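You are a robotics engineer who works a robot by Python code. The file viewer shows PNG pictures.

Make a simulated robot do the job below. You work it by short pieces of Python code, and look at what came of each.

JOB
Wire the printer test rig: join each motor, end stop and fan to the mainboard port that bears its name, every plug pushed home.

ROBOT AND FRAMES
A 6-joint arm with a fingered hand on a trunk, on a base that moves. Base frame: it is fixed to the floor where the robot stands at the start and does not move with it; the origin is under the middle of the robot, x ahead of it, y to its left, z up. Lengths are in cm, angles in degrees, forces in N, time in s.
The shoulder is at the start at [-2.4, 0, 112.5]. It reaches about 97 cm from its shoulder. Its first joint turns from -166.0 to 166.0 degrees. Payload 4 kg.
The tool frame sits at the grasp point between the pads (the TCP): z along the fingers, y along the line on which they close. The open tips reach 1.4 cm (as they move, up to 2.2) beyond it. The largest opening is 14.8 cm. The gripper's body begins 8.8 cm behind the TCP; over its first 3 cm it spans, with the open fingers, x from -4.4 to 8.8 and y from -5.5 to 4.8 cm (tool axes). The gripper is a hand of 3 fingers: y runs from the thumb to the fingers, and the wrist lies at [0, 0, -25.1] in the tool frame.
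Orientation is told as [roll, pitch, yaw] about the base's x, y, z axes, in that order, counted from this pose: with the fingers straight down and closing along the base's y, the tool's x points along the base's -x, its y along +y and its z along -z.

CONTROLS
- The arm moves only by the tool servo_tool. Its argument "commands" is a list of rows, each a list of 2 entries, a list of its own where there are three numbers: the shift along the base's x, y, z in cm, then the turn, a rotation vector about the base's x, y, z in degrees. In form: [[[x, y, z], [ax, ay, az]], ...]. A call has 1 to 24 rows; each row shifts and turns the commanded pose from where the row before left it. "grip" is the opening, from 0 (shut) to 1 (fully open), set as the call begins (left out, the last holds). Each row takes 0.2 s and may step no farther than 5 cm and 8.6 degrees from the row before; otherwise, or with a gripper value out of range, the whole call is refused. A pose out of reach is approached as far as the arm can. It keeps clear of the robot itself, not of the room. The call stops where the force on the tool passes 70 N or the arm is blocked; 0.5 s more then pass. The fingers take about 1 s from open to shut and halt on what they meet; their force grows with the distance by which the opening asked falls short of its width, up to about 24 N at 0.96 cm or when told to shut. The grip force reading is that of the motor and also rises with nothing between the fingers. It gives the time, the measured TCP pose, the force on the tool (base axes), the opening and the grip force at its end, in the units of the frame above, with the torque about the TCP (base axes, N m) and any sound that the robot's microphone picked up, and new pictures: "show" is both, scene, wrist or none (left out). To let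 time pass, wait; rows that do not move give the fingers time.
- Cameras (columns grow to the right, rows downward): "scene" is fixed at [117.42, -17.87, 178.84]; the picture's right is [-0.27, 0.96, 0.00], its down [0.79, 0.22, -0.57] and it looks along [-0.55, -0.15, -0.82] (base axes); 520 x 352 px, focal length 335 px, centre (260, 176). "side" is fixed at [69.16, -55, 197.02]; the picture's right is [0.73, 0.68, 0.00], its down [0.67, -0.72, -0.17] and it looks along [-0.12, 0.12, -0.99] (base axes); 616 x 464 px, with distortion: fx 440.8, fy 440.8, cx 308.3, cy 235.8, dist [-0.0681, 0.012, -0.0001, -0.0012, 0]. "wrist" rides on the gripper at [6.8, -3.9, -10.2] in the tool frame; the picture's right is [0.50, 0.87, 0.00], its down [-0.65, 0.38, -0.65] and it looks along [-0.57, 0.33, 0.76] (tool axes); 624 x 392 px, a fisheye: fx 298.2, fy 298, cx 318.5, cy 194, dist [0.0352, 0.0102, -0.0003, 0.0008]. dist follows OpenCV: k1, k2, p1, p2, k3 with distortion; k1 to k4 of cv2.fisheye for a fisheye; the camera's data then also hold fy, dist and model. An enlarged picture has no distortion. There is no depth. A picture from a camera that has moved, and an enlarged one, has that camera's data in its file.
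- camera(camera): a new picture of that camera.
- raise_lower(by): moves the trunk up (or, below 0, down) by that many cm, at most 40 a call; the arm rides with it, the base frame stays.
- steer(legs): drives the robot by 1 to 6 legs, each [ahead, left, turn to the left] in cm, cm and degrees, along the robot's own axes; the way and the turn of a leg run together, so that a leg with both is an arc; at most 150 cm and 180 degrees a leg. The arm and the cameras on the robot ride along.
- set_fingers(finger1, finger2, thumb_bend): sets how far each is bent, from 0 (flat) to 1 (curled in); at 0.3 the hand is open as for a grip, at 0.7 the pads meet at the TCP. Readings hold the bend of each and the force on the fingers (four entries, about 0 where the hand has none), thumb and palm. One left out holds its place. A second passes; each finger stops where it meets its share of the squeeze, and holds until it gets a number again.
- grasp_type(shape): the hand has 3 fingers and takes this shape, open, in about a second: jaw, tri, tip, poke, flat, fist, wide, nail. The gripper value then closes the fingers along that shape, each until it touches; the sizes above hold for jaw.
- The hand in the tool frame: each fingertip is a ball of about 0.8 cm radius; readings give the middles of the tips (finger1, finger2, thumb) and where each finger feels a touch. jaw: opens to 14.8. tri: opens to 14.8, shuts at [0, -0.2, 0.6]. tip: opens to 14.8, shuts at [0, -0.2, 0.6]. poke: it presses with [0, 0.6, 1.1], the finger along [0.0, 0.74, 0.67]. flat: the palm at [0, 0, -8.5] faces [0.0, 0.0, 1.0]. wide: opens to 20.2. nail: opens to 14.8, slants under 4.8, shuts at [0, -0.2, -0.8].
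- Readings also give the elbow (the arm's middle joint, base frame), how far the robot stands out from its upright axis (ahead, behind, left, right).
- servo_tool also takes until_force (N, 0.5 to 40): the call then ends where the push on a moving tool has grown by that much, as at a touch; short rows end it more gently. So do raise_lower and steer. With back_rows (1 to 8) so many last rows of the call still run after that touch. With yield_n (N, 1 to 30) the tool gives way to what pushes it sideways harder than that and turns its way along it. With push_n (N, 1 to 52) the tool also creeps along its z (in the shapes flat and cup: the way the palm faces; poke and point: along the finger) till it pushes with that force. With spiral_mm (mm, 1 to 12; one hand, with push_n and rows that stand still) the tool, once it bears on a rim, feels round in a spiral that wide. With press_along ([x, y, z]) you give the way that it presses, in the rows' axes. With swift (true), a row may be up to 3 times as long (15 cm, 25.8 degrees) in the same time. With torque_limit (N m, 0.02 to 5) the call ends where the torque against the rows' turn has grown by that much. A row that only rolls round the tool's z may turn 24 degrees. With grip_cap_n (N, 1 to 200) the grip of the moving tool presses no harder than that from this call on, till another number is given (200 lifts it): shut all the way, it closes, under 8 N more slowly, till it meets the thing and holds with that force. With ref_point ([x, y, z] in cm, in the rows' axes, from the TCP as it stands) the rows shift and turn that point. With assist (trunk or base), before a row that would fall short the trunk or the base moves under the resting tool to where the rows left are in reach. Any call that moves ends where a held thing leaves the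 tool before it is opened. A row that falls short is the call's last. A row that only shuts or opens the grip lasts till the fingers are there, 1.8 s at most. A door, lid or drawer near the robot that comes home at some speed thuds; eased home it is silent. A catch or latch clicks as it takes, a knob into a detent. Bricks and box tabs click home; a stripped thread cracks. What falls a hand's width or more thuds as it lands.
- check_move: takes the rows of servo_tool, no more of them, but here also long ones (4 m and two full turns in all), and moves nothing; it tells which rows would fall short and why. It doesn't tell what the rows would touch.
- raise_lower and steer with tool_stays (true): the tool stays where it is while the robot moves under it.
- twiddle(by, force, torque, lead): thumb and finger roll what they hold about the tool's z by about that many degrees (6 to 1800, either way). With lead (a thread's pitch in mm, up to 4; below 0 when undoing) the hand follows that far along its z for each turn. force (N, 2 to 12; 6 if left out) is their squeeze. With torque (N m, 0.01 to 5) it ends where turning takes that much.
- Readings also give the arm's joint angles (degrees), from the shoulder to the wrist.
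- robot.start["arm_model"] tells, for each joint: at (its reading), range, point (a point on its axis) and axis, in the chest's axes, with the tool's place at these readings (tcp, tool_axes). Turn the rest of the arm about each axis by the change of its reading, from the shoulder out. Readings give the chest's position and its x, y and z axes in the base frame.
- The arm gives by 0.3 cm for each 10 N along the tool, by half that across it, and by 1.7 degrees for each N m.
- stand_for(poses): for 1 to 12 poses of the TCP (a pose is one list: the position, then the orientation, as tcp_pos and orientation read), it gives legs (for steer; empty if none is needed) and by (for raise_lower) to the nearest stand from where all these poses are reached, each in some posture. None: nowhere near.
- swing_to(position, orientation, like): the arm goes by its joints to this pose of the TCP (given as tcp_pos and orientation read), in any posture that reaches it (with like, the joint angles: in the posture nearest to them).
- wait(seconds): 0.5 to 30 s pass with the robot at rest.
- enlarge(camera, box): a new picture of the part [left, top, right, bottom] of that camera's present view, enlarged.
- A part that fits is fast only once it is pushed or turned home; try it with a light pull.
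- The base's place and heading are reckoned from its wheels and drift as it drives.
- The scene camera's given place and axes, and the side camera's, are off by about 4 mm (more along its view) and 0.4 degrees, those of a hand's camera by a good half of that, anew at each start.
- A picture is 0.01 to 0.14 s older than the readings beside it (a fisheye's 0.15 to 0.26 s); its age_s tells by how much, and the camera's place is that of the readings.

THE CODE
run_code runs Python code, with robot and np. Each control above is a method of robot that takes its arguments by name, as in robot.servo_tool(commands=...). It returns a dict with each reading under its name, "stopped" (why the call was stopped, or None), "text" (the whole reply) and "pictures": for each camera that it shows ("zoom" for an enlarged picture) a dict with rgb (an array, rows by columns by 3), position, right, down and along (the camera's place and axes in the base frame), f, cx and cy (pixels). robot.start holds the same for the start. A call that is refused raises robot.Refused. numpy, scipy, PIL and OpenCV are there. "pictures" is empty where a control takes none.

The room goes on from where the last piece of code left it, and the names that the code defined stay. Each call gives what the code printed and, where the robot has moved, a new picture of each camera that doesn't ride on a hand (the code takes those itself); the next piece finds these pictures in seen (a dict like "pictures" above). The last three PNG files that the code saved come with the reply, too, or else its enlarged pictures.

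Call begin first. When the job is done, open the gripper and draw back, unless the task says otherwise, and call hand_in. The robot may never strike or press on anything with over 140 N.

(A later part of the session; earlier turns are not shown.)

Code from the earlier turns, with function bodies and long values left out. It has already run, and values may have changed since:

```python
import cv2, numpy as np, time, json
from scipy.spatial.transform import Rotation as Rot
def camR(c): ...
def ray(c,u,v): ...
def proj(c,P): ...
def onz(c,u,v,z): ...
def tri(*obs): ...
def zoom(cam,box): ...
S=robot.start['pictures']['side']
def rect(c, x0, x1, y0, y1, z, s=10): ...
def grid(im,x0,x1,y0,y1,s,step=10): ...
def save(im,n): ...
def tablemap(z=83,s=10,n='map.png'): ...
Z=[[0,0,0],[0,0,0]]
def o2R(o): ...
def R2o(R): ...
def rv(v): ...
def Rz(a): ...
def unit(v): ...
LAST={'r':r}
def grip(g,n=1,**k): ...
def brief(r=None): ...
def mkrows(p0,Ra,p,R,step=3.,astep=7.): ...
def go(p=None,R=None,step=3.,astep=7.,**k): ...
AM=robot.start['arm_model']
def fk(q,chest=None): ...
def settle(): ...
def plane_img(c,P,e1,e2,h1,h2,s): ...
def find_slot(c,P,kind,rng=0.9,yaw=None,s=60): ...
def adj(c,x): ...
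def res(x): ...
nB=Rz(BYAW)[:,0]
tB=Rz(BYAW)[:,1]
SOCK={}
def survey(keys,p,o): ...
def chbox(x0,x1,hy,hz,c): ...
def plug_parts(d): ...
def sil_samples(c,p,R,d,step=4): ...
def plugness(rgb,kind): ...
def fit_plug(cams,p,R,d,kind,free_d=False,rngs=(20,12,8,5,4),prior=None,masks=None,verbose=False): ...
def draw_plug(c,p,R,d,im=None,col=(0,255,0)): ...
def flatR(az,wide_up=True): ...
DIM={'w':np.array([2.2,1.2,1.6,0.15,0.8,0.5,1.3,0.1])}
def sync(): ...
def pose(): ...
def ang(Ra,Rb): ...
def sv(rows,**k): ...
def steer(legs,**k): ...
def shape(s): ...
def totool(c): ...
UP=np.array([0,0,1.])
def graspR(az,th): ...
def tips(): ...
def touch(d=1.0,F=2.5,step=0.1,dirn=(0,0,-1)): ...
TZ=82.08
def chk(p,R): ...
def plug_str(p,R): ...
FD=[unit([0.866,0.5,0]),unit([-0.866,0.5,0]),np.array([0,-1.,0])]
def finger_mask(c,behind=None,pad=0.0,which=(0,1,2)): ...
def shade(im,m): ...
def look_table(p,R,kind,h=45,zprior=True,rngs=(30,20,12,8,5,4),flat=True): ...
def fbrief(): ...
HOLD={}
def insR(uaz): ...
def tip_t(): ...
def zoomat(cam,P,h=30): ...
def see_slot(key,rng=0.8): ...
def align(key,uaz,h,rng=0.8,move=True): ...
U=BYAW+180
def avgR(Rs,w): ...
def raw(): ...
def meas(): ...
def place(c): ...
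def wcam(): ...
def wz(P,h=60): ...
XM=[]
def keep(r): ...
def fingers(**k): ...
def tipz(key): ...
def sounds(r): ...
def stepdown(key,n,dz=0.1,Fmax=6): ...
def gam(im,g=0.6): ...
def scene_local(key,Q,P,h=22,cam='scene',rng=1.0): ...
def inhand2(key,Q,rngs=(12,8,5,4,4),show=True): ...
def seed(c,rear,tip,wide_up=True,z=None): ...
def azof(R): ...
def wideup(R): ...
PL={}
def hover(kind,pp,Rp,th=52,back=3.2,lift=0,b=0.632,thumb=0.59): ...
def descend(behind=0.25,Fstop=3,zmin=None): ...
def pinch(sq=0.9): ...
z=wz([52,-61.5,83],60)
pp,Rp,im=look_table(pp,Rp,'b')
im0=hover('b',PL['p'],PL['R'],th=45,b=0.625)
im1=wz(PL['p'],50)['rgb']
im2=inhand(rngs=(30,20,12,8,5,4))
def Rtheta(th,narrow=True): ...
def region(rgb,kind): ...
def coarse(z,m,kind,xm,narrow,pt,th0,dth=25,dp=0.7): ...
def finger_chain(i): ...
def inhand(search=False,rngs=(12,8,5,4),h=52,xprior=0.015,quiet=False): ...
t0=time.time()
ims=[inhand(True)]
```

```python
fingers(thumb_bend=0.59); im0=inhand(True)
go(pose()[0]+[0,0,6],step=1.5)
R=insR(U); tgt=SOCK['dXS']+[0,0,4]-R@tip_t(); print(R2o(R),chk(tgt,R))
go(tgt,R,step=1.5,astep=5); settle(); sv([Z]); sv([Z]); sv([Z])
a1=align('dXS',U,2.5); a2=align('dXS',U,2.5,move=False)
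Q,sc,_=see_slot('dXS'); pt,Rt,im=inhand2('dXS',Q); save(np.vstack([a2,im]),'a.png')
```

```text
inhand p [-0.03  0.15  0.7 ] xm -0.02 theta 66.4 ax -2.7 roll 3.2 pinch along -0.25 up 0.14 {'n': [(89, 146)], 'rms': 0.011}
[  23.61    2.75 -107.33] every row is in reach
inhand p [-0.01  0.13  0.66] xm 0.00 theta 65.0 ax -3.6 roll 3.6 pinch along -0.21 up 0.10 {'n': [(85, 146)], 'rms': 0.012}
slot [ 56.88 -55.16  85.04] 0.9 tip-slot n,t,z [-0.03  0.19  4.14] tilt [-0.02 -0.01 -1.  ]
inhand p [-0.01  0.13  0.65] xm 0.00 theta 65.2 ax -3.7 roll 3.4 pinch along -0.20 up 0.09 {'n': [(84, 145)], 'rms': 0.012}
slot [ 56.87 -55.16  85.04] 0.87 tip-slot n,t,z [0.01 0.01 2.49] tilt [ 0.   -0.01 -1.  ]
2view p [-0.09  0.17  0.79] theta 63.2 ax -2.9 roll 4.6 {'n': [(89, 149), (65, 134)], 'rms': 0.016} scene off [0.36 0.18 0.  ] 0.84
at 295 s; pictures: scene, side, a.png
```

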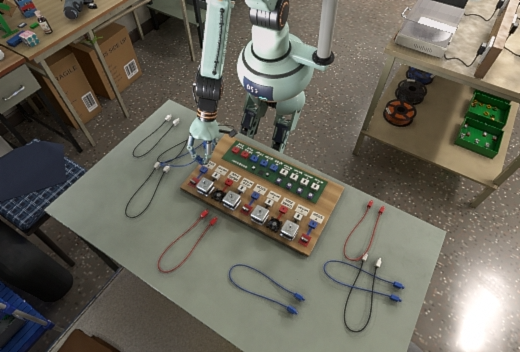

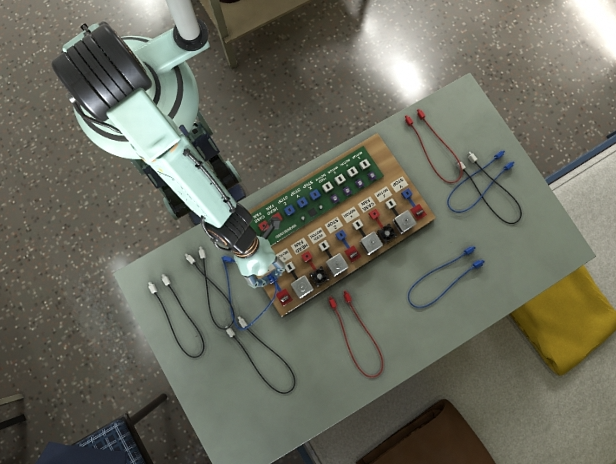

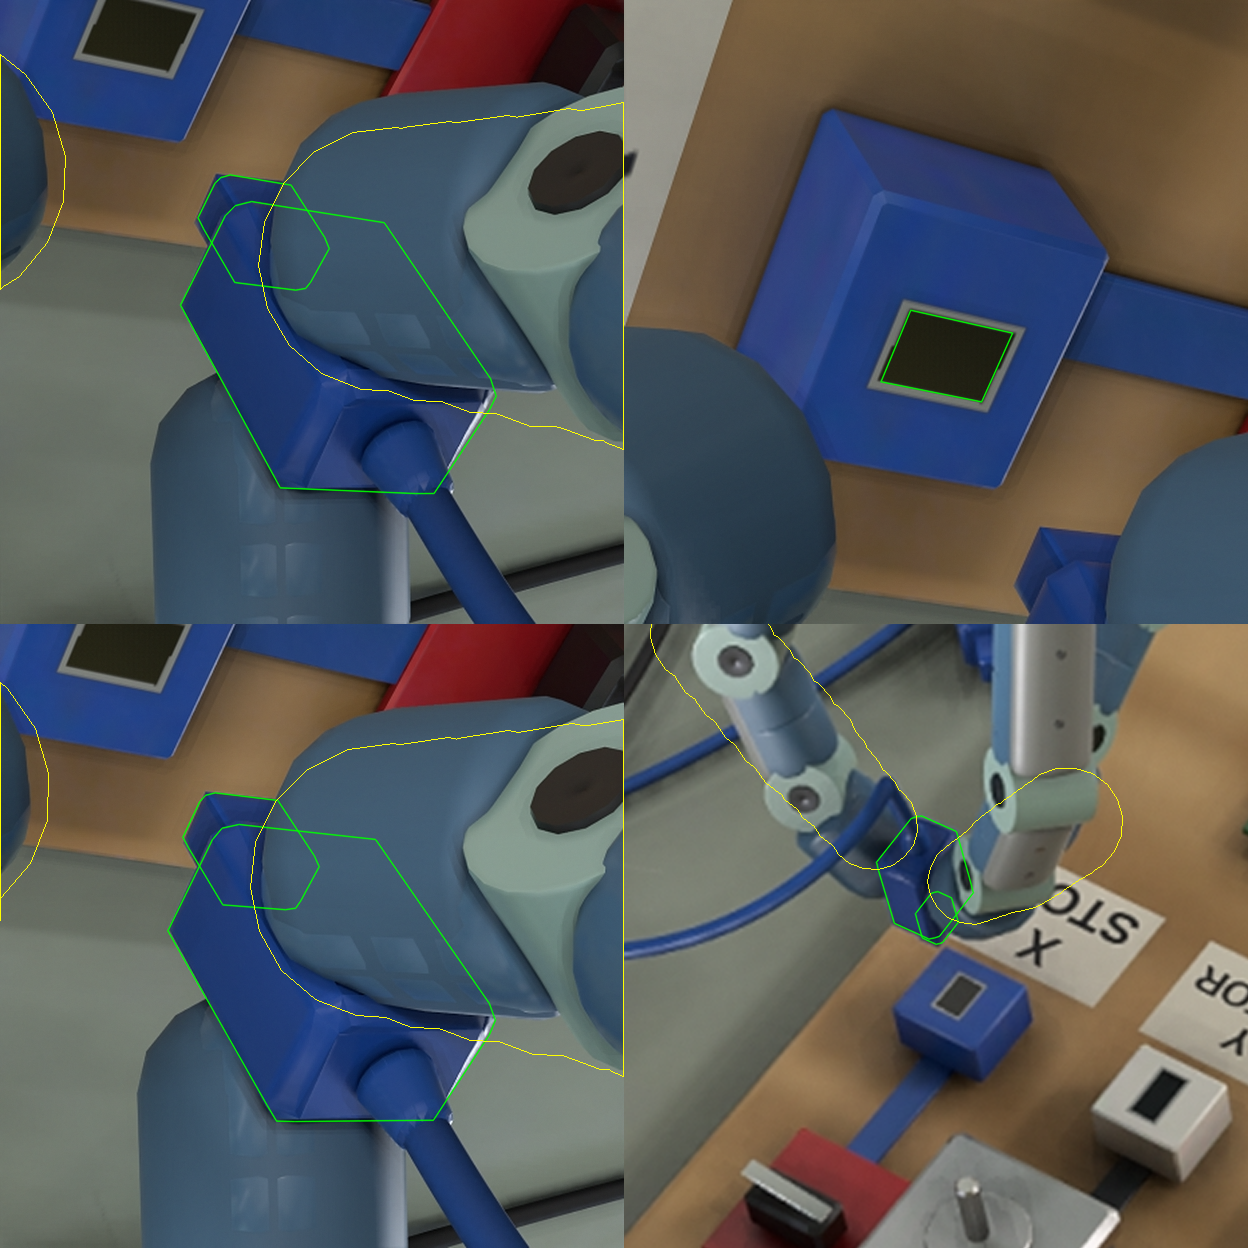

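```python
HOLD['p']=pt; HOLD['R']=avgR([Rt,HOLD['R']],[1,1])
def moveto_tip(Q,uaz,h):
    p,R=meas(); Rn=insR(uaz); pn=Q+[0,0,h]-Rn@tip_t(); pc,Rc=pose()
    go(pc+(pn-p),Rn@R.T@Rc,step=0.7,astep=3); settle()
moveto_tip(Q,U,0.35)
r=stepdown('dXS',12,Fmax=3)
save(np.hstack([gam(wz(SOCK['dXS']-nB*0.2,22)['rgb']),cv2.resize(gam(zoomat('scene',SOCK['dXS']+[0,0,1],12)['rgb']),(922,624))]),'a.png')
```

```text
tipz 0.39 cmd 0.30 F n,t,z [ 0.63  0.03 -0.23] [8.6, 8.8] [] 
  tipz 0.18 cmd 0.20 F n,t,z [-0.2  -0.03 -0.42] [8.7, 8.7] [] 
  tipz 0.08 cmd 0.09 F n,t,z [ 0.26 -0.26  0.31] [8.7, 8.6] [] 
  tipz -0.01 cmd -0.01 F n,t,z [-0.13  0.24  0.51] [9.1, 8.9] [] 
  tipz -0.14 cmd -0.11 F n,t,z [-0.18  0.49  1.76] [9.3, 9.1] [] 
  tipz -0.18 cmd -0.21 F n,t,z [ 0.08 -0.09  1.96] [9.3, 9.2] [] 
  tipz -0.14 cmd -0.31 F n,t,z [ 0.31 -0.43  4.12] [9.7, 9.6] []
at 302 s; pictures: scene, side, a.png
```

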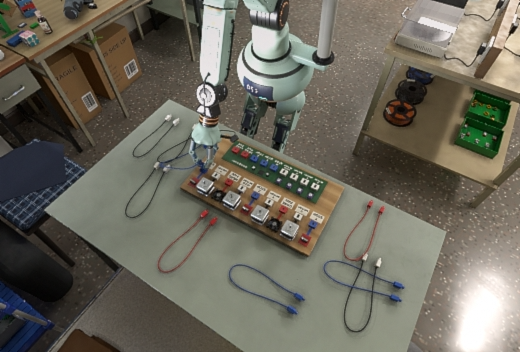

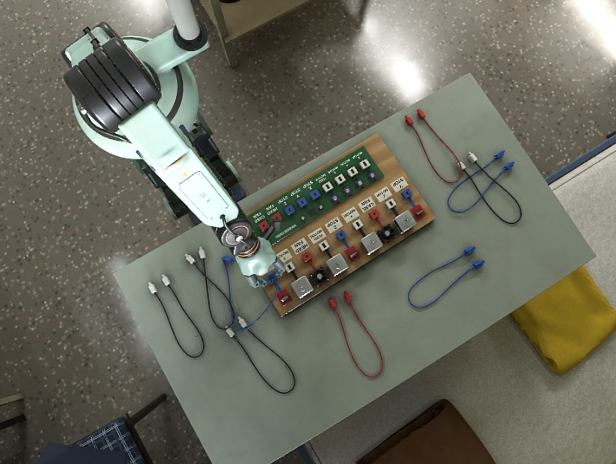

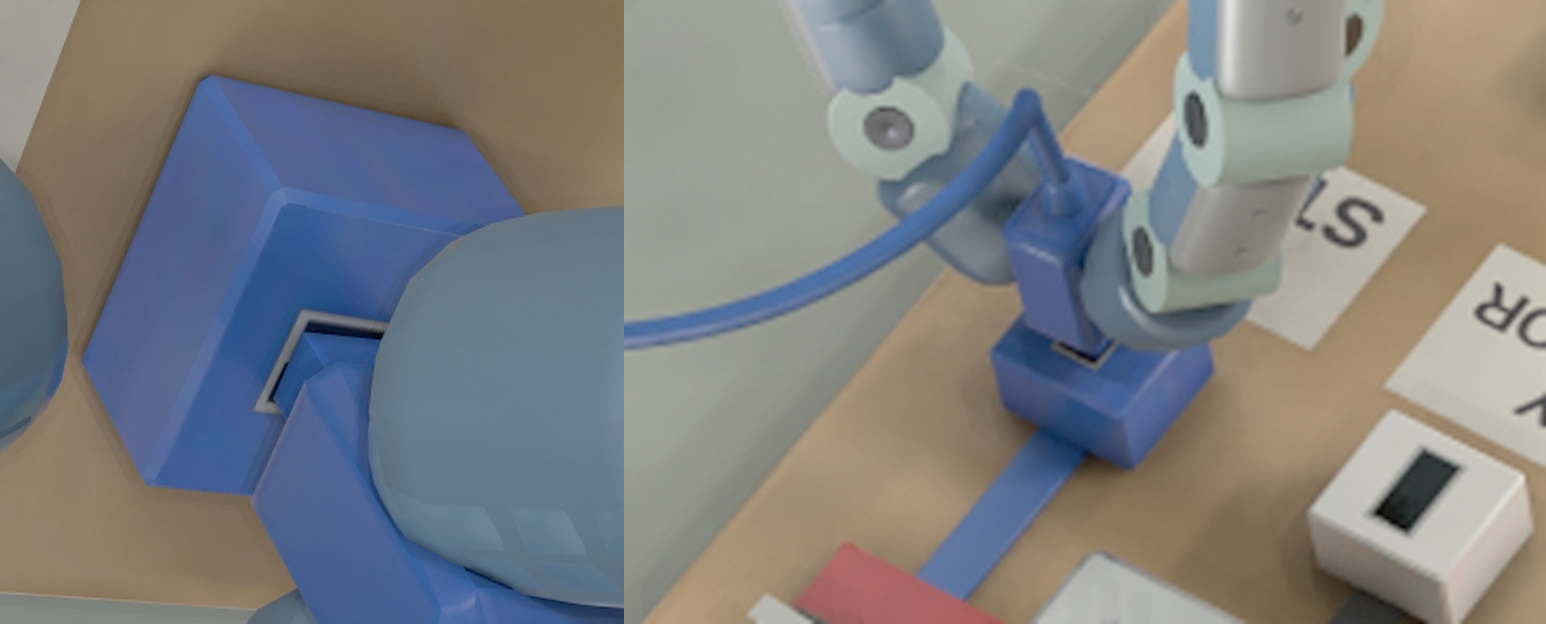

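```python
ims=[]
for k in range(3):
    r=stepdown('dXS',3,Fmax=10)
    ims.append(np.hstack([gam(wz(SOCK['dXS']+[0,0,0.7],36)['rgb']),cv2.resize(gam(zoomat('scene',SOCK['dXS']+[0,0,1],12)['rgb']),(922,624))]))
    inhand()
    if r['mean force'][2]>10 or sounds(r): break
save(cv2.resize(np.vstack(ims),None,fx=0.7,fy=0.7,interpolation=cv2.INTER_AREA),'a.png')
```

```text
tipz -0.19 cmd -0.41 F n,t,z [ 0.54 -0.29  6.93] [10.1, 10.1] [] 
  tipz -0.36 cmd -0.51 F n,t,z [ 0.57 -0.29  7.86] [10.2, 10.2] [] 
  tipz -0.39 cmd -0.61 F n,t,z [ 0.72 -0.26  6.4 ] [10.5, 10.0] [] 
inhand p [-0.01  0.2   0.6 ] xm 0.00 theta 69.7 ax -5.9 roll 3.2 pinch along -0.13 up 0.11 {'n': [(80, 144)], 'rms': 0.017}
  tipz -0.21 cmd -0.51 F n,t,z [0.37 0.67 6.77] [10.5, 10.2] [] 
  tipz -0.27 cmd -0.61 F n,t,z [ 0.12 -0.18  8.85] [10.8, 10.4] [] 
  tipz -0.40 cmd -0.71 F n,t,z [0.37 0.22 8.13] [10.7, 10.2] [] 
inhand p [-0.    0.24  0.59] xm 0.01 theta 73.6 ax -8.5 roll 2.4 pinch along -0.15 up 0.11 {'n': [(64, 139)], 'rms': 0.02}
  tipz -0.35 cmd -0.76 F n,t,z [ 0.05 -0.09  7.29] [10.6, 10.2] [] 
  tipz -0.49 cmd -0.86 F n,t,z [0.12 0.89 7.22] [10.8, 10.1] ['heard: snap'] 
inhand p [0.01 0.19 0.66] xm 0.01 theta 61.7 ax 1.3 roll 1.6 pinch along -0.19 up 0.12 {'n': [(54, 153)], 'rms': 0.01}
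at 308 s; pictures: scene, side, a.png
```

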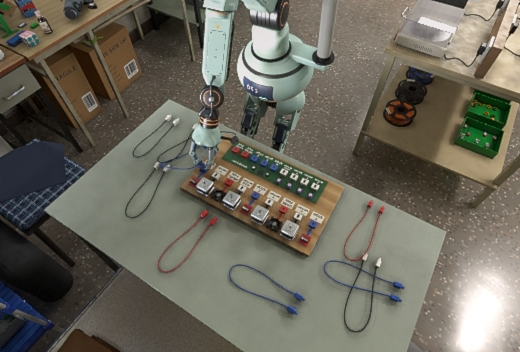

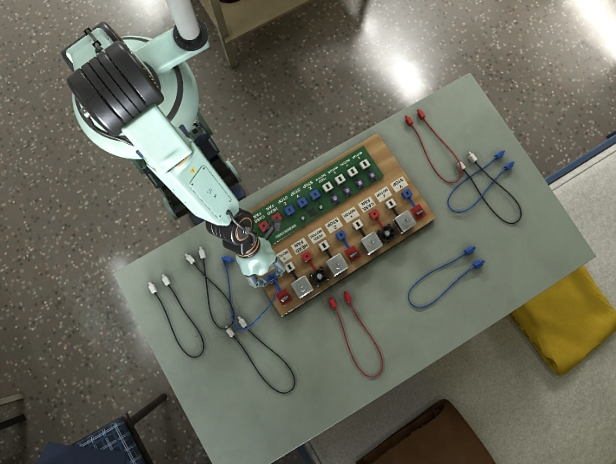

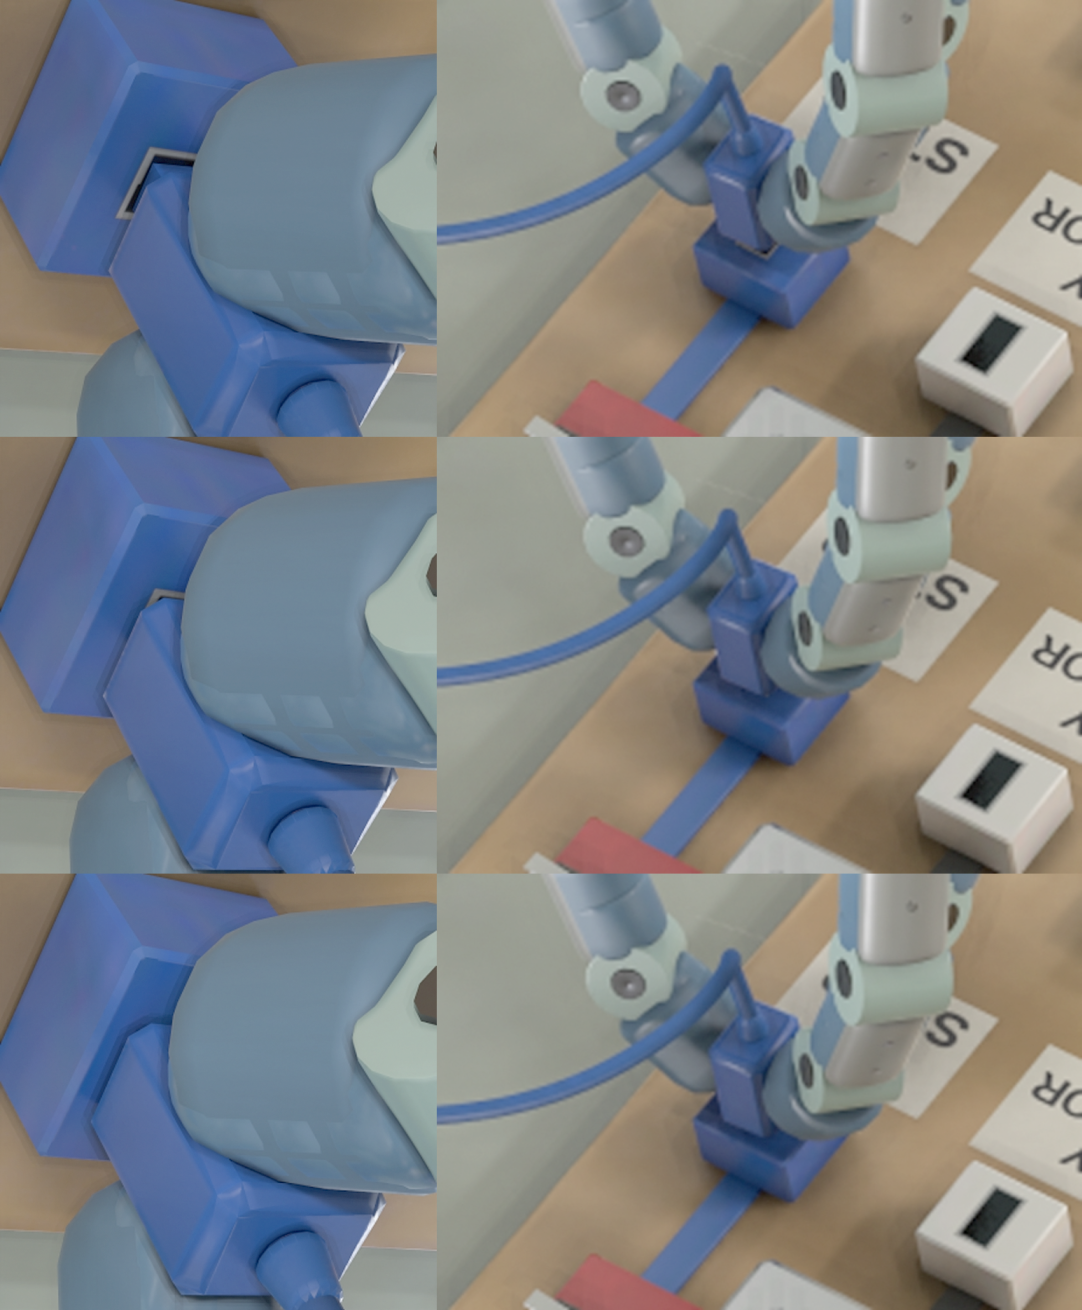

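```python
r=stepdown('dXS',4,Fmax=11)
for i in range(8):
    r=sv([[[0,0,0.1],[0,0,0]],Z,Z]); print('up',round(tipz('dXS'),2),r['mean force'],sounds(r))
    if r['mean force'][2]<-3: break
sv([[[0,0,-0.12],[0,0,0]],Z,Z])
fingers(finger1=0.66,finger2=0.66); fingers(finger1=0.625,finger2=0.625); fbrief()
R=pose()[1]; go(pose()[0]-R[:,2]*3,step=1); settle()
z=wz(SOCK['dXS']+[0,0,1],40)
Q=SOCK['dXS']; Rs=np.c_[-UP,tB,np.cross(-UP,tB)]
save(np.hstack([gam(z['rgb']),cv2.resize(gam(zoomat('scene',SOCK['dXS']+[0,0,1],12)['rgb']),(922,624))]),'a.png')
```

```text
tipz -0.85 cmd -1.06 F n,t,z [-0.28  0.35  9.18] [10.8, 11.0] [] 
  tipz -0.87 cmd -1.16 F n,t,z [ 0.64  0.16 10.6 ] [11.0, 10.8] [] 
  tipz -0.86 cmd -1.26 F n,t,z [ 0.43  0.35 10.96] [11.1, 10.8] [] 
  tipz -0.86 cmd -1.36 F n,t,z [ 0.23  0.72 12.91] [11.1, 11.1] [] 
up -0.98 [0.46, 0.42, 12.58] []
up -0.96 [0.35, 0.66, 10.53] []
up -0.87 [0.34, 0.15, 7.63] []
up -0.84 [0.47, 0.41, 4.96] []
up -0.91 [0.44, 0.01, 1.84] []
up -0.87 [0.91, -0.07, -1.22] []
up -0.81 [0.41, -0.09, -2.17] []
up -0.74 [0.03, 0.14, -4.58] []
bend [0.62, 0.62, 0.59] tips [[2.04, 1.24, 0.65], [-1.93, 1.04, 0.63], [0.05, -2.96, 0.65]] ff [0.0, 0.0, 0.1, 0.0, 0.0, 0.0] touch None F [0.0, 1.0, 0.0]
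at 322 s; pictures: scene, side, a.png
```

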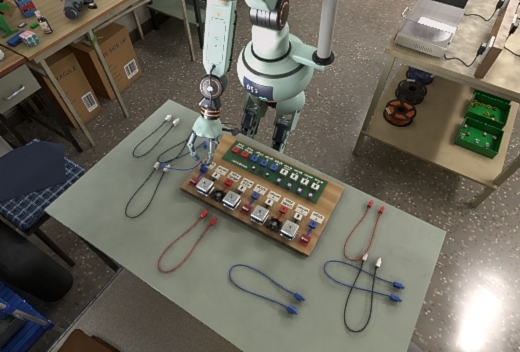

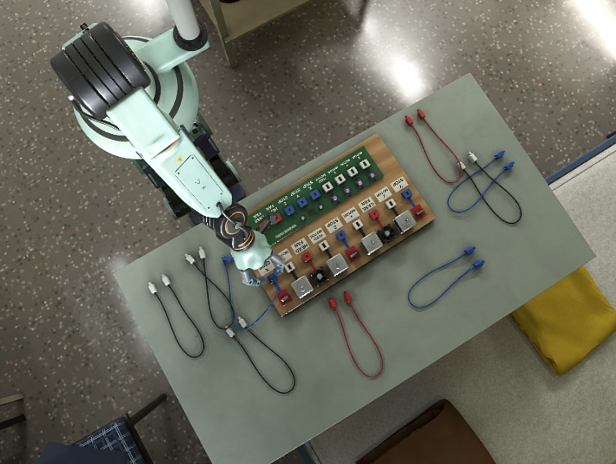

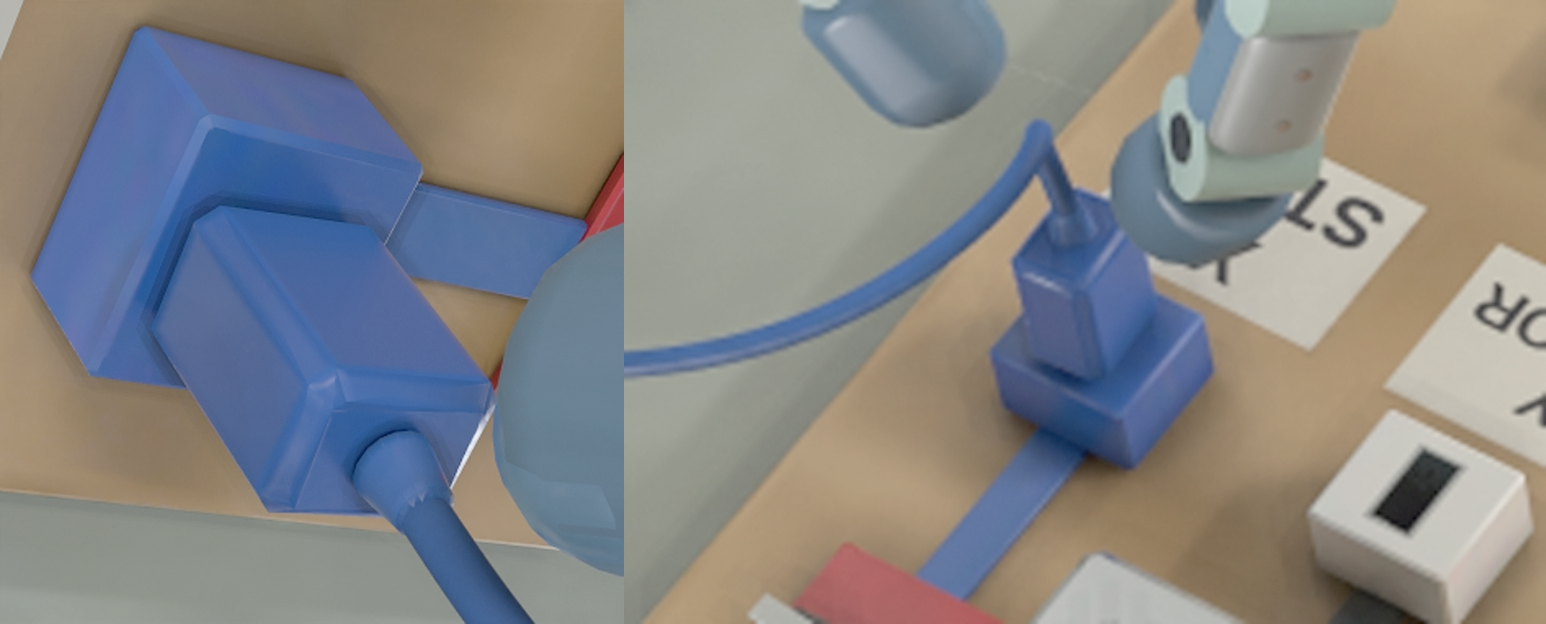

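```python
go(pose()[0]-pose()[1][:,2]*8); go([44,-38,108],o2R([0,0,-100])); 
def mapview(x0,x1,y0,y1,z=83,s=16):
    uv=proj(S,[[x,y,z] for x in (x0,x1) for y in (y0,y1)]); lo=np.clip(uv.min(0),0,[616,464]); hi=np.clip(uv.max(0),0,[616,464])
    c=zoom('side',[*lo,*hi]); im,ok=rect(c,x0,x1,y0,y1,z,s); return grid(im,x0,x1,y0,y1,s)
save(zoom('side',[140,240,300,360])['rgb'],'a.png'); save(zoom('scene',[125,105,225,185])['rgb'],'b.png')
```

```text
at 325 s; pictures: scene, side, a.png, b.png
```

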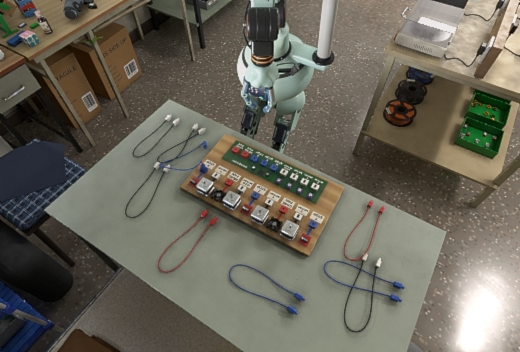

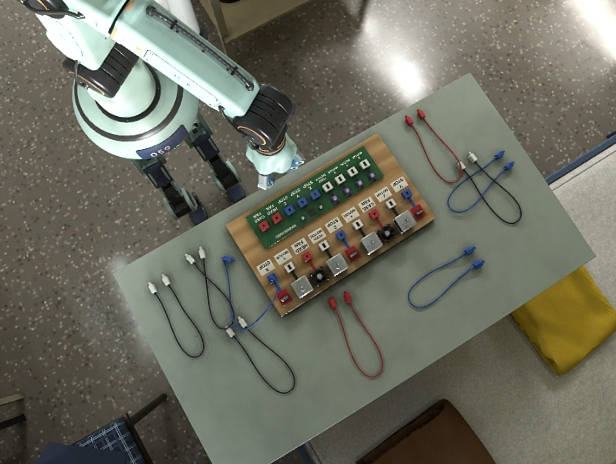

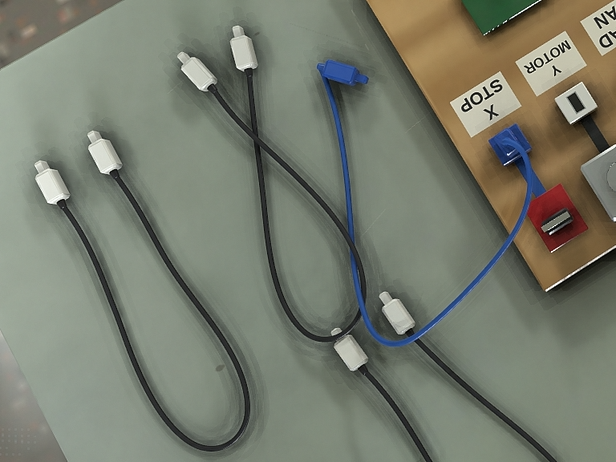

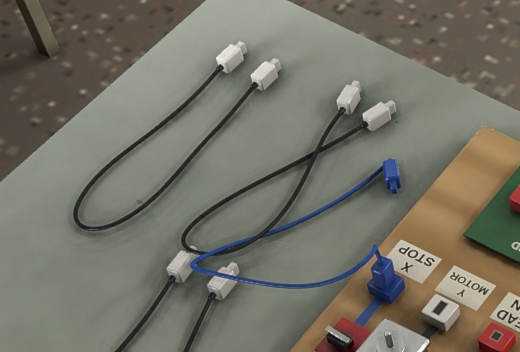

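```python
JI=[0,1,3,4,5,6]; LIM=np.array(AM['range'])[JI]
def ik(p,R,q,chest=None,it=12):
    q=np.array(q,float)
    for _ in range(it):
        pc,Rc,pts,axs=fk(q,chest); e=np.r_[(p-pc)/30,Rot.from_matrix(R@Rc.T).as_rotvec()]
        if np.linalg.norm(e)<2e-3: break
        J=np.array([np.r_[np.cross(axs[i],pc-pts[i])/30,axs[i]] for i in JI]).T
        dq=J.T@np.linalg.solve(J@J.T+1e-4*np.eye(6),e); m=np.abs(dq).max()
        q[JI]+=np.degrees(dq*min(1,0.5/m))
    return q,np.linalg.norm(e)
def azth(R):
    x=R[:,0]; az=np.degrees(np.arctan2(x[1],x[0]))+90; a=Rz(az)[:,0]
    return az,np.degrees(np.arctan2(R[:,2]@a,-R[2,2]))
assert np.allclose(azth(graspR(100,30)),(100,30)),azth(graspR(100,30))
def path(p0,Ra,p1,R1,turn=0,step=3.,astep=6.):
    a0,t0=azth(Ra); a1,t1=azth(R1); da=(a1-a0+180)%360-180+360*turn
    E0=Rot.from_matrix(graspR(a0,t0).T@Ra).as_rotvec(); E1=Rot.from_matrix(graspR(a1,t1).T@R1).as_rotvec()
    n=int(max(1,np.ceil(np.linalg.norm(p1-p0)/step),np.ceil((np.hypot(da,t1-t0)+np.degrees(np.linalg.norm(E1-E0)))/astep)))
    return [(p0+(p1-p0)*s,graspR(a0+da*s,t0+(t1-t0)*s)@Rot.from_rotvec(E0+(E1-E0)*s).as_matrix()) for s in np.arange(1,n+1)/n]
def simulate(P,q=None,chest=None):
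    q=np.array(LAST['r']['joint angles'] if q is None else q,float); marg=1e9; jump=0; err=0
    for p,R in P:
        q2,e=ik(p,R,q,chest); jump=max(jump,np.abs(q2-q).max()); q=q2; err=max(err,e)
        marg=min(marg,(q[JI]-LIM[:,0]).min(),(LIM[:,1]-q[JI]).min())
    return q,marg,jump,err
def torows(P):
    p0,Ra=pose(); rows=[]
    for p,R in P: rows.append([p-p0,Rot.from_matrix(R@Ra.T).as_rotvec(degrees=True)]); p0,Ra=p,R
    return rows
class Halt(Exception): pass
def goto(p,R=None,turn=None,step=3.,astep=6.,dry=False,**k):
    p=np.array(p,float); p0,Ra=pose(); R=Ra if R is None else R; info=[]
    da=(azth(R)[0]-azth(Ra)[0]+180)%360-180
    for tn in ([turn] if turn is not None else [0,-1 if da>0 else 1]):
        P=path(p0,Ra,p,R,tn,step,astep); q,m,j,e=simulate(P); info.append((tn,q.round(0).tolist(),round(m),round(j),round(e,3)))
        if m>1.5 and e<0.01 and j<60: break
    else: raise Halt('no path %s'%info)
    if dry: return info
    rows=torows(P)
    for i in range(0,len(rows),24):
        r=sv(rows[i:i+24],**k)
        if r['stopped'] or sounds(r): print('!!',r['stopped'],sounds(r),r['contact_force'])
        if r['stopped']: raise Halt(r['stopped'])
    if np.linalg.norm(raw()[0]-p)>1.0 or ang(raw()[1],R)>3: raise Halt('fell short '+r['text'])
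    return r
def sounds(r): return [l for l in r['text'].split('\n') if 'heard' in l]
def sideseed(P,h=25):
    c=zoomat('side',P,h); return c
zs=zoom('side',[140,240,300,360])
pp,Rp=seed(zs,(113,170),(94,131)); pp=pp+[0.1,0.2,0]; print(plug_str(pp,Rp))
R=graspR(azof(Rp),50)
fingers(finger1=0.6,finger2=0.6,thumb_bend=0.57)
goto(pp-R[:,2]*8+[0,0,8],R); goto(pp-R[:,2]*8,R); settle(); brief()
pp,Rp,im=look_table(pp,Rp,'w',rngs=(50,40,30,20,12,8,5,4)); save(im,'a.png')
```

```text
p [ 36.94 -74.18  82.88] az 161.7 el 0.0 roll 0.0
Traceback (most recent call last):
  File "code50", line 54, in <module>
    goto(pp-R[:,2]*8+[0,0,8],R); goto(pp-R[:,2]*8,R); settle(); brief()
    ~~~~^^^^^^^^^^^^^^^^^^^^^^^
  File "code50", line 38, in goto
    else: raise Halt('no path %s'%info)
          ^^^^^^^^^^^^^^^^^^^^^^^^^^^^^
Halt: no path [(0, [16.0, 61.0, 0.0, 45.0, -9.0, 115.0, -14.0], 0, 11, np.float64(0.0)), (1, [16.0, 61.0, 0.0, 45.0, -9.0, 115.0, -374.0], -202, 27, np.float64(0.002))]
at 326 s; pictures: scene, side, 580_zoom.png
```

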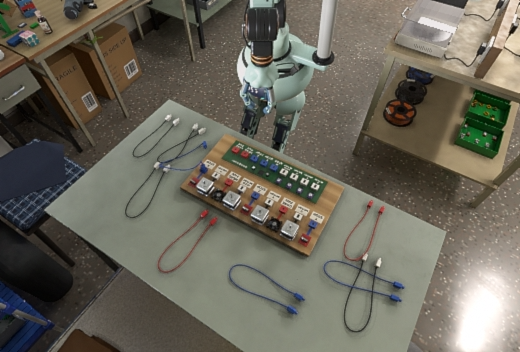

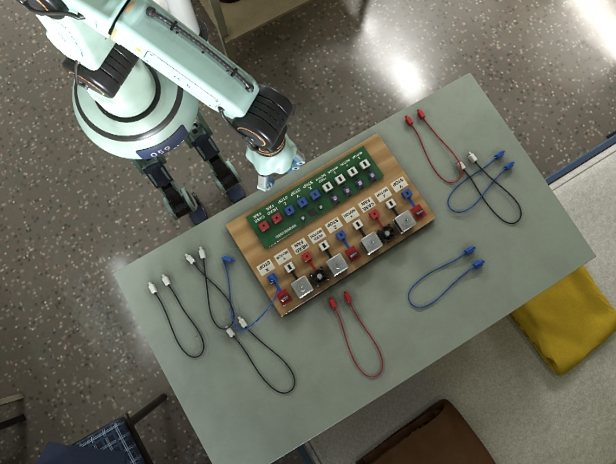

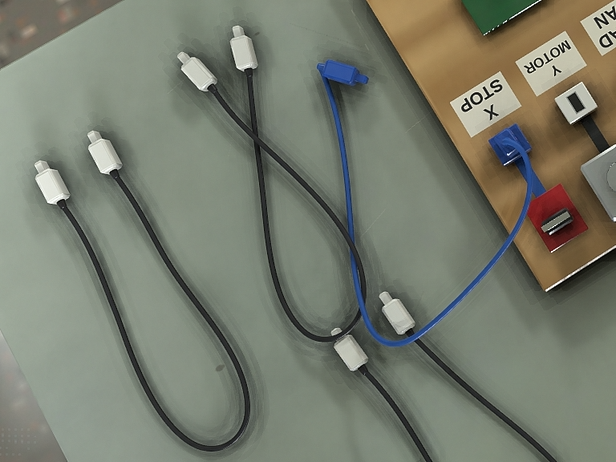

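```python
steer([[5,0,0]]); print(LAST['r']['stands out'])
R=graspR(azof(Rp),48)
goto(pp-R[:,2]*6+[0,0,6],graspR(azof(Rp),35)); goto(pp-R[:,2]*6,R); settle(); brief()
pp,Rp,im=look_table(pp,Rp,'w',rngs=(50,40,30,20,12,8,5,4)); save(im,'a.png')
```

```text
base [8.49, -48.68, -15.3] None
[41.8, 27.8, 35.9, 26.0]
t 332.4 p [41.09, -75.51, 86.89] o [-47.8, 0.0, -108.6] F [0.6, 0.7, 0.2] T [-0.02, -0.03, -0.01] w 3.73 ff 0.1 q [16.9, 56.6, 0.0, 71.2, -8.6, 91.7, -11.1]   []
plug p [ 37.13 -74.46  82.79] az 163.9 el -0.9 roll -0.3 {'n': [(150, 160)], 'rms': 0.007}
at 332 s; pictures: scene, side, a.png
```

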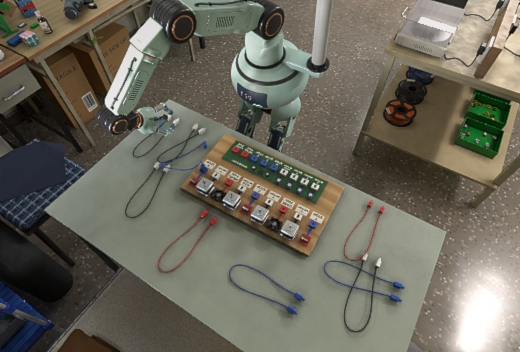

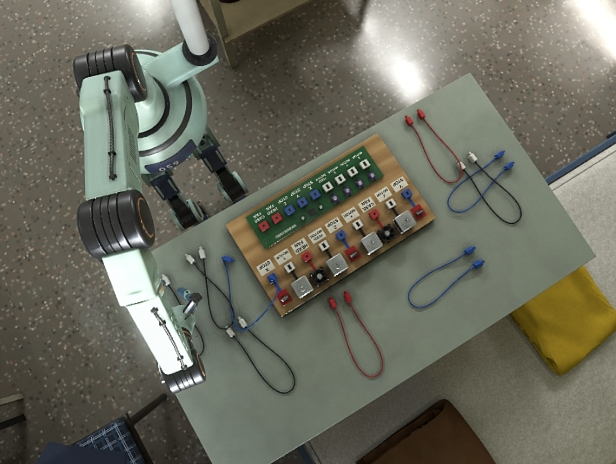

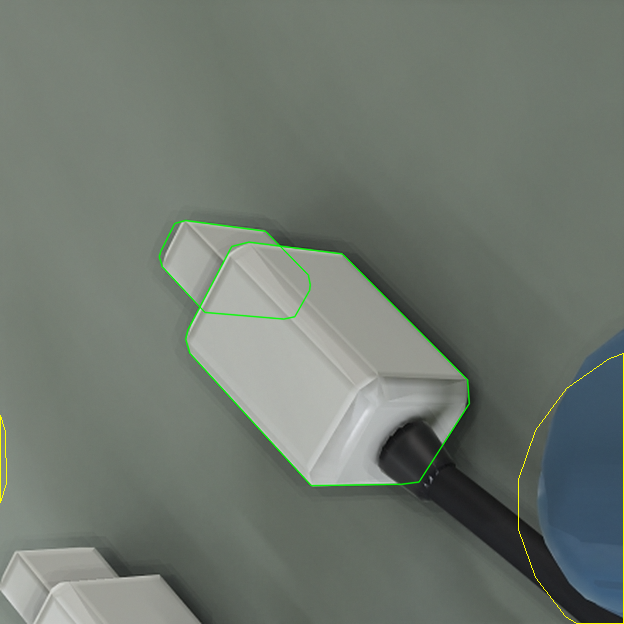

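```python
def nudge(target=57,b0=0.645):
    b=b0; 
    while b<0.71:
        fingers(thumb_bend=b); im=inhand(True,quiet=True); r=LAST['r']
        print('  thumb %.3f y %.2f f %.1f theta %.1f'%(b,r['fingertips'][2][1],r['finger forces'][4],HOLD['theta']),HOLD['q']['n'])
        if HOLD['theta']>=target: break
        b+=0.01
    fingers(thumb_bend=0.595); return inhand(True)
def grab(behind=0.35,lift=2.5):
    descend(behind=behind); im1=wz(PL['p'],50)['rgb']
    pinch(1.0); go(pose()[0]+[0,0,lift],step=0.8); settle()
    im2=inhand(True); return np.hstack([im1,im2])
im0=hover('w',pp,Rp,th=50)
im=grab(); im3=nudge(); fbrief()
save(np.vstack([np.hstack([im0,im[:,:624]]),np.hstack([im[:,624:],im3])]),'a.png')
```

```text
plug p [ 37.1  -74.47  82.77] az 163.8 el -0.5 roll -0.5 {'n': [(120, 162)], 'rms': 0.007}
down: tips z [82.94 82.98] F [0.08, 0.11, 0.47] touch None
bend [0.7, 0.7, 0.59] tips [[1.11, -0.03, 0.31], [-1.13, -0.07, 0.38], [0.04, -2.84, 0.53]] ff [10.2, 10.3, 0.0, 0.0, 0.0, 0.0] touch [[0.63, -0.03, 0.38], [-0.59, -0.06, 0.37], None] F [-0.4, -0.4, -0.4]
inhand p [-0.   -0.25  0.71] xm 0.01 theta 45.7 ax -1.6 roll -0.8 pinch along -0.40 up 0.11 {'n': [(90, 165)], 'rms': 0.005}
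  thumb 0.645 y -1.88 f 1.4 theta 31.8 [(47, 171)]
  thumb 0.655 y -1.52 f 3.1 theta 32.3 [(45, 171)]
  thumb 0.665 y -1.57 f 2.8 theta 53.2 [(59, 160)]
  thumb 0.675 y -1.31 f 4.6 theta 54.2 [(55, 160)]
  thumb 0.685 y -1.20 f 4.6 theta 58.5 [(54, 158)]
inhand p [-0.07 -0.22  0.9 ] xm -0.07 theta 30.0 ax 5.8 roll -0.3 pinch along -0.57 up 0.23 {'n': [(44, 169)], 'rms': 0.02}
bend [0.69, 0.69, 0.59] tips [[1.03, 0.18, 0.36], [-1.28, 0.13, 0.48], [-0.06, -2.9, 0.61]] ff [9.9, 9.7, 0.0, 0.0, 0.0, 0.0] touch [[0.58, 0.22, 0.43], [-0.62, 0.07, 0.5], None] F [1.0, -0.4, 0.4]
at 348 s; pictures: scene, side, a.png
```

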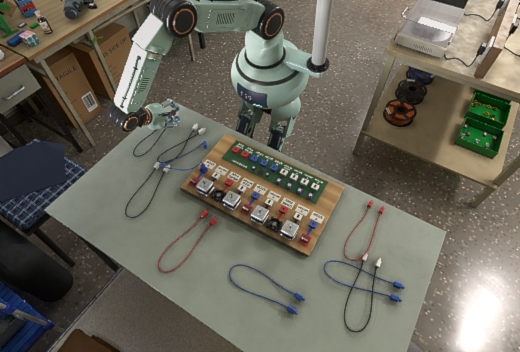

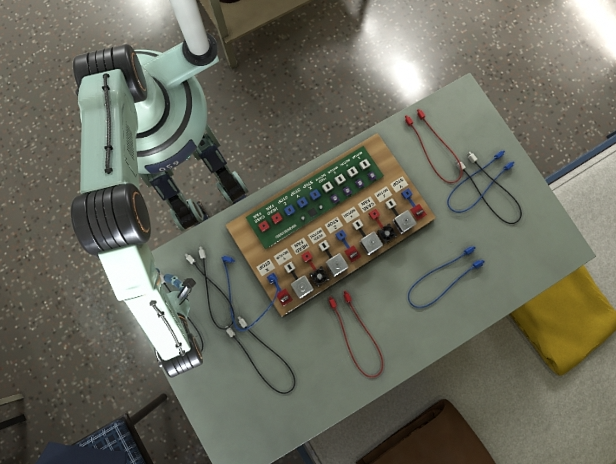

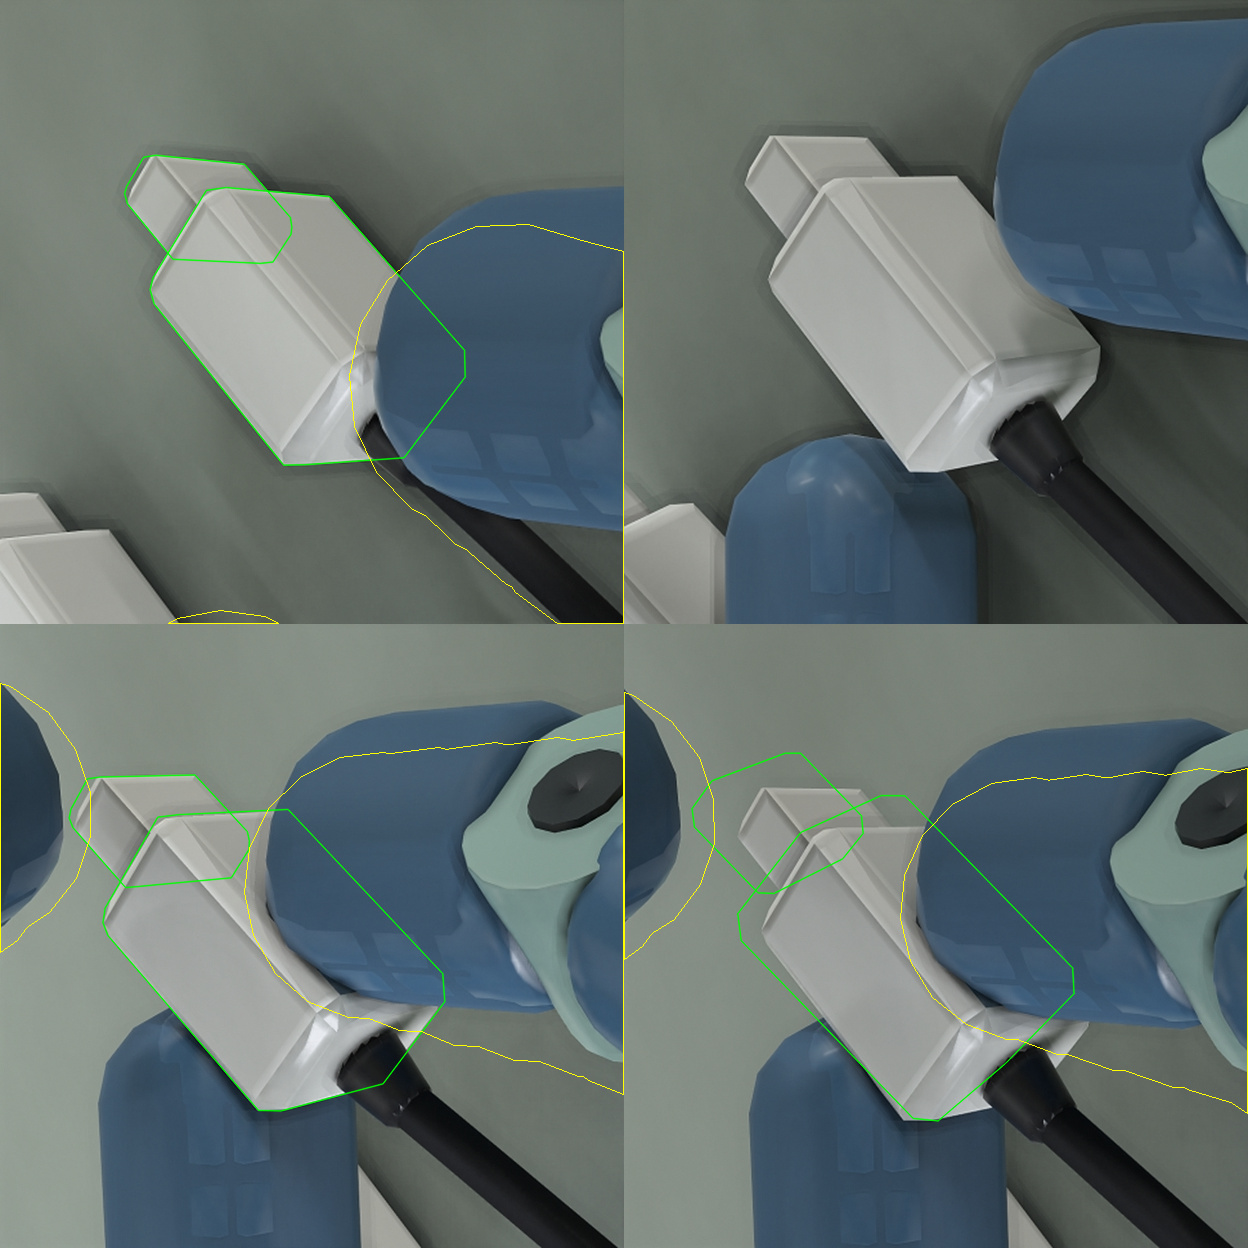

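```python
def plugness(rgb,kind):
    g=cv2.GaussianBlur(rgb.astype(np.float32),(0,0),0.8); R,G,B=g[...,0],g[...,1],g[...,2]; S_=R+G+B+15
    if kind=='r': return np.clip(((R-G)/S_-0.12)/0.25,0,1)
    if kind=='b': return np.clip(((B-G)/S_-0.10)/0.10,0,1)
    g2=cv2.GaussianBlur(g,(0,0),1.2); R,G,B=g2[...,0],g2[...,1],g2[...,2]
    return g.mean(2)/60-np.minimum(abs(G-R)/10+abs(B-R+4)/25,1.5)
def edge_search(z,m,kind,poses,shifts,top=3):
    # poses: list of (p,R) in the base frame; shifts: (N,3) base-frame offsets
    F=plugness(z['rgb'],kind); ppc=z['f']/np.linalg.norm(poses[0][0]-z['position']); sg=max(1.,ppc*0.035)
    Fb=cv2.GaussianBlur(F,(0,0),sg); gy,gx=np.gradient(Fb); gx=gx*sg*2.5*(1-m); gy=gy*sg*2.5*(1-m); out=[]; H,W=F.shape
    for p,R in poses:
        S_=sil_samples(z,p,R,DIM[kind],max(2,ppc/12)); q=np.array([s[4] for s in S_]); n=np.array([s[5] for s in S_])
        c0=proj(z,[p])[0]; cs=proj(z,p+shifts); k=((p-z['position'])@z['along'])/((p+shifts-z['position'])@z['along'])
        X=cs[:,None]+(q-c0)[None]*k[:,None,None]; u=np.clip(X[...,0].round().astype(int),0,W-1); v=np.clip(X[...,1].round().astype(int),0,H-1)
        g=-(gx[v,u]*n[:,0]+gy[v,u]*n[:,1]); t=abs(gx[v,u]*n[:,1]-gy[v,u]*n[:,0])
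        sc=np.clip(g-2*t,0,0.45).sum(1); i=sc.argmax(); out.append((sc[i],p+shifts[i],R))
    out.sort(key=lambda x:-x[0]); return out[:top]
def coarse(z,m,kind,xm,narrow,pt,th0,dth=35,dp=0.7):
    p,R=meas(); g=np.arange(-dp,dp+.01,0.04); sh=np.array([[0,a,b] for a in g for b in g])@R.T
    c=edge_search(z,m,kind,[(p+R@[xm,pt[1],pt[2]],R@Rtheta(th,narrow)) for th in np.arange(max(-10,th0-dth),min(100,th0+dth),2.5)],sh)
    return R.T@(c[0][1]-p),R.T@c[0][2]
def nudge(target=65,b0=0.655):
    b=b0
    while b<0.725:
        fingers(thumb_bend=b); im=inhand(True,quiet=True); r=LAST['r']
        print('  thumb %.3f y %.2f f %.1f theta %.1f'%(b,r['fingertips'][2][1],r['finger forces'][4],HOLD['theta']),HOLD['q']['n'])
        if HOLD['theta']>=target: break
        b+=0.01
    fingers(thumb_bend=0.595); return inhand(True)
t0=time.time(); im=inhand(True); print(time.time()-t0)
im2=nudge(b0=0.68); fbrief(); save(np.hstack([im,im2]),'a.png')
```

```text
inhand p [-0.07 -0.05  0.85] xm -0.07 theta 48.7 ax -0.4 roll -0.1 pinch along -0.46 up 0.12 {'n': [(102, 160)], 'rms': 0.007}
3.2541630268096924
  thumb 0.680 y -1.32 f 1.1 theta 58.9 [(52, 158)]
  thumb 0.690 y -0.73 f 7.0 theta 66.4 [(51, 155)]
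inhand p [-0.07  0.08  0.87] xm -0.06 theta 56.0 ax -0.2 roll 0.9 pinch along -0.37 up 0.10 {'n': [(104, 159)], 'rms': 0.008}
bend [0.69, 0.68, 0.6] tips [[1.17, 0.25, 0.54], [-1.21, 0.16, 0.46], [0.02, -3.0, 0.64]] ff [9.8, 9.7, 0.0, 0.0, 0.0, 0.0] touch [[0.43, 0.23, 0.49], [-0.64, 0.2, 0.51], None] F [-0.3, 0.6, 0.2]
at 352 s; pictures: scene, side, a.png
```

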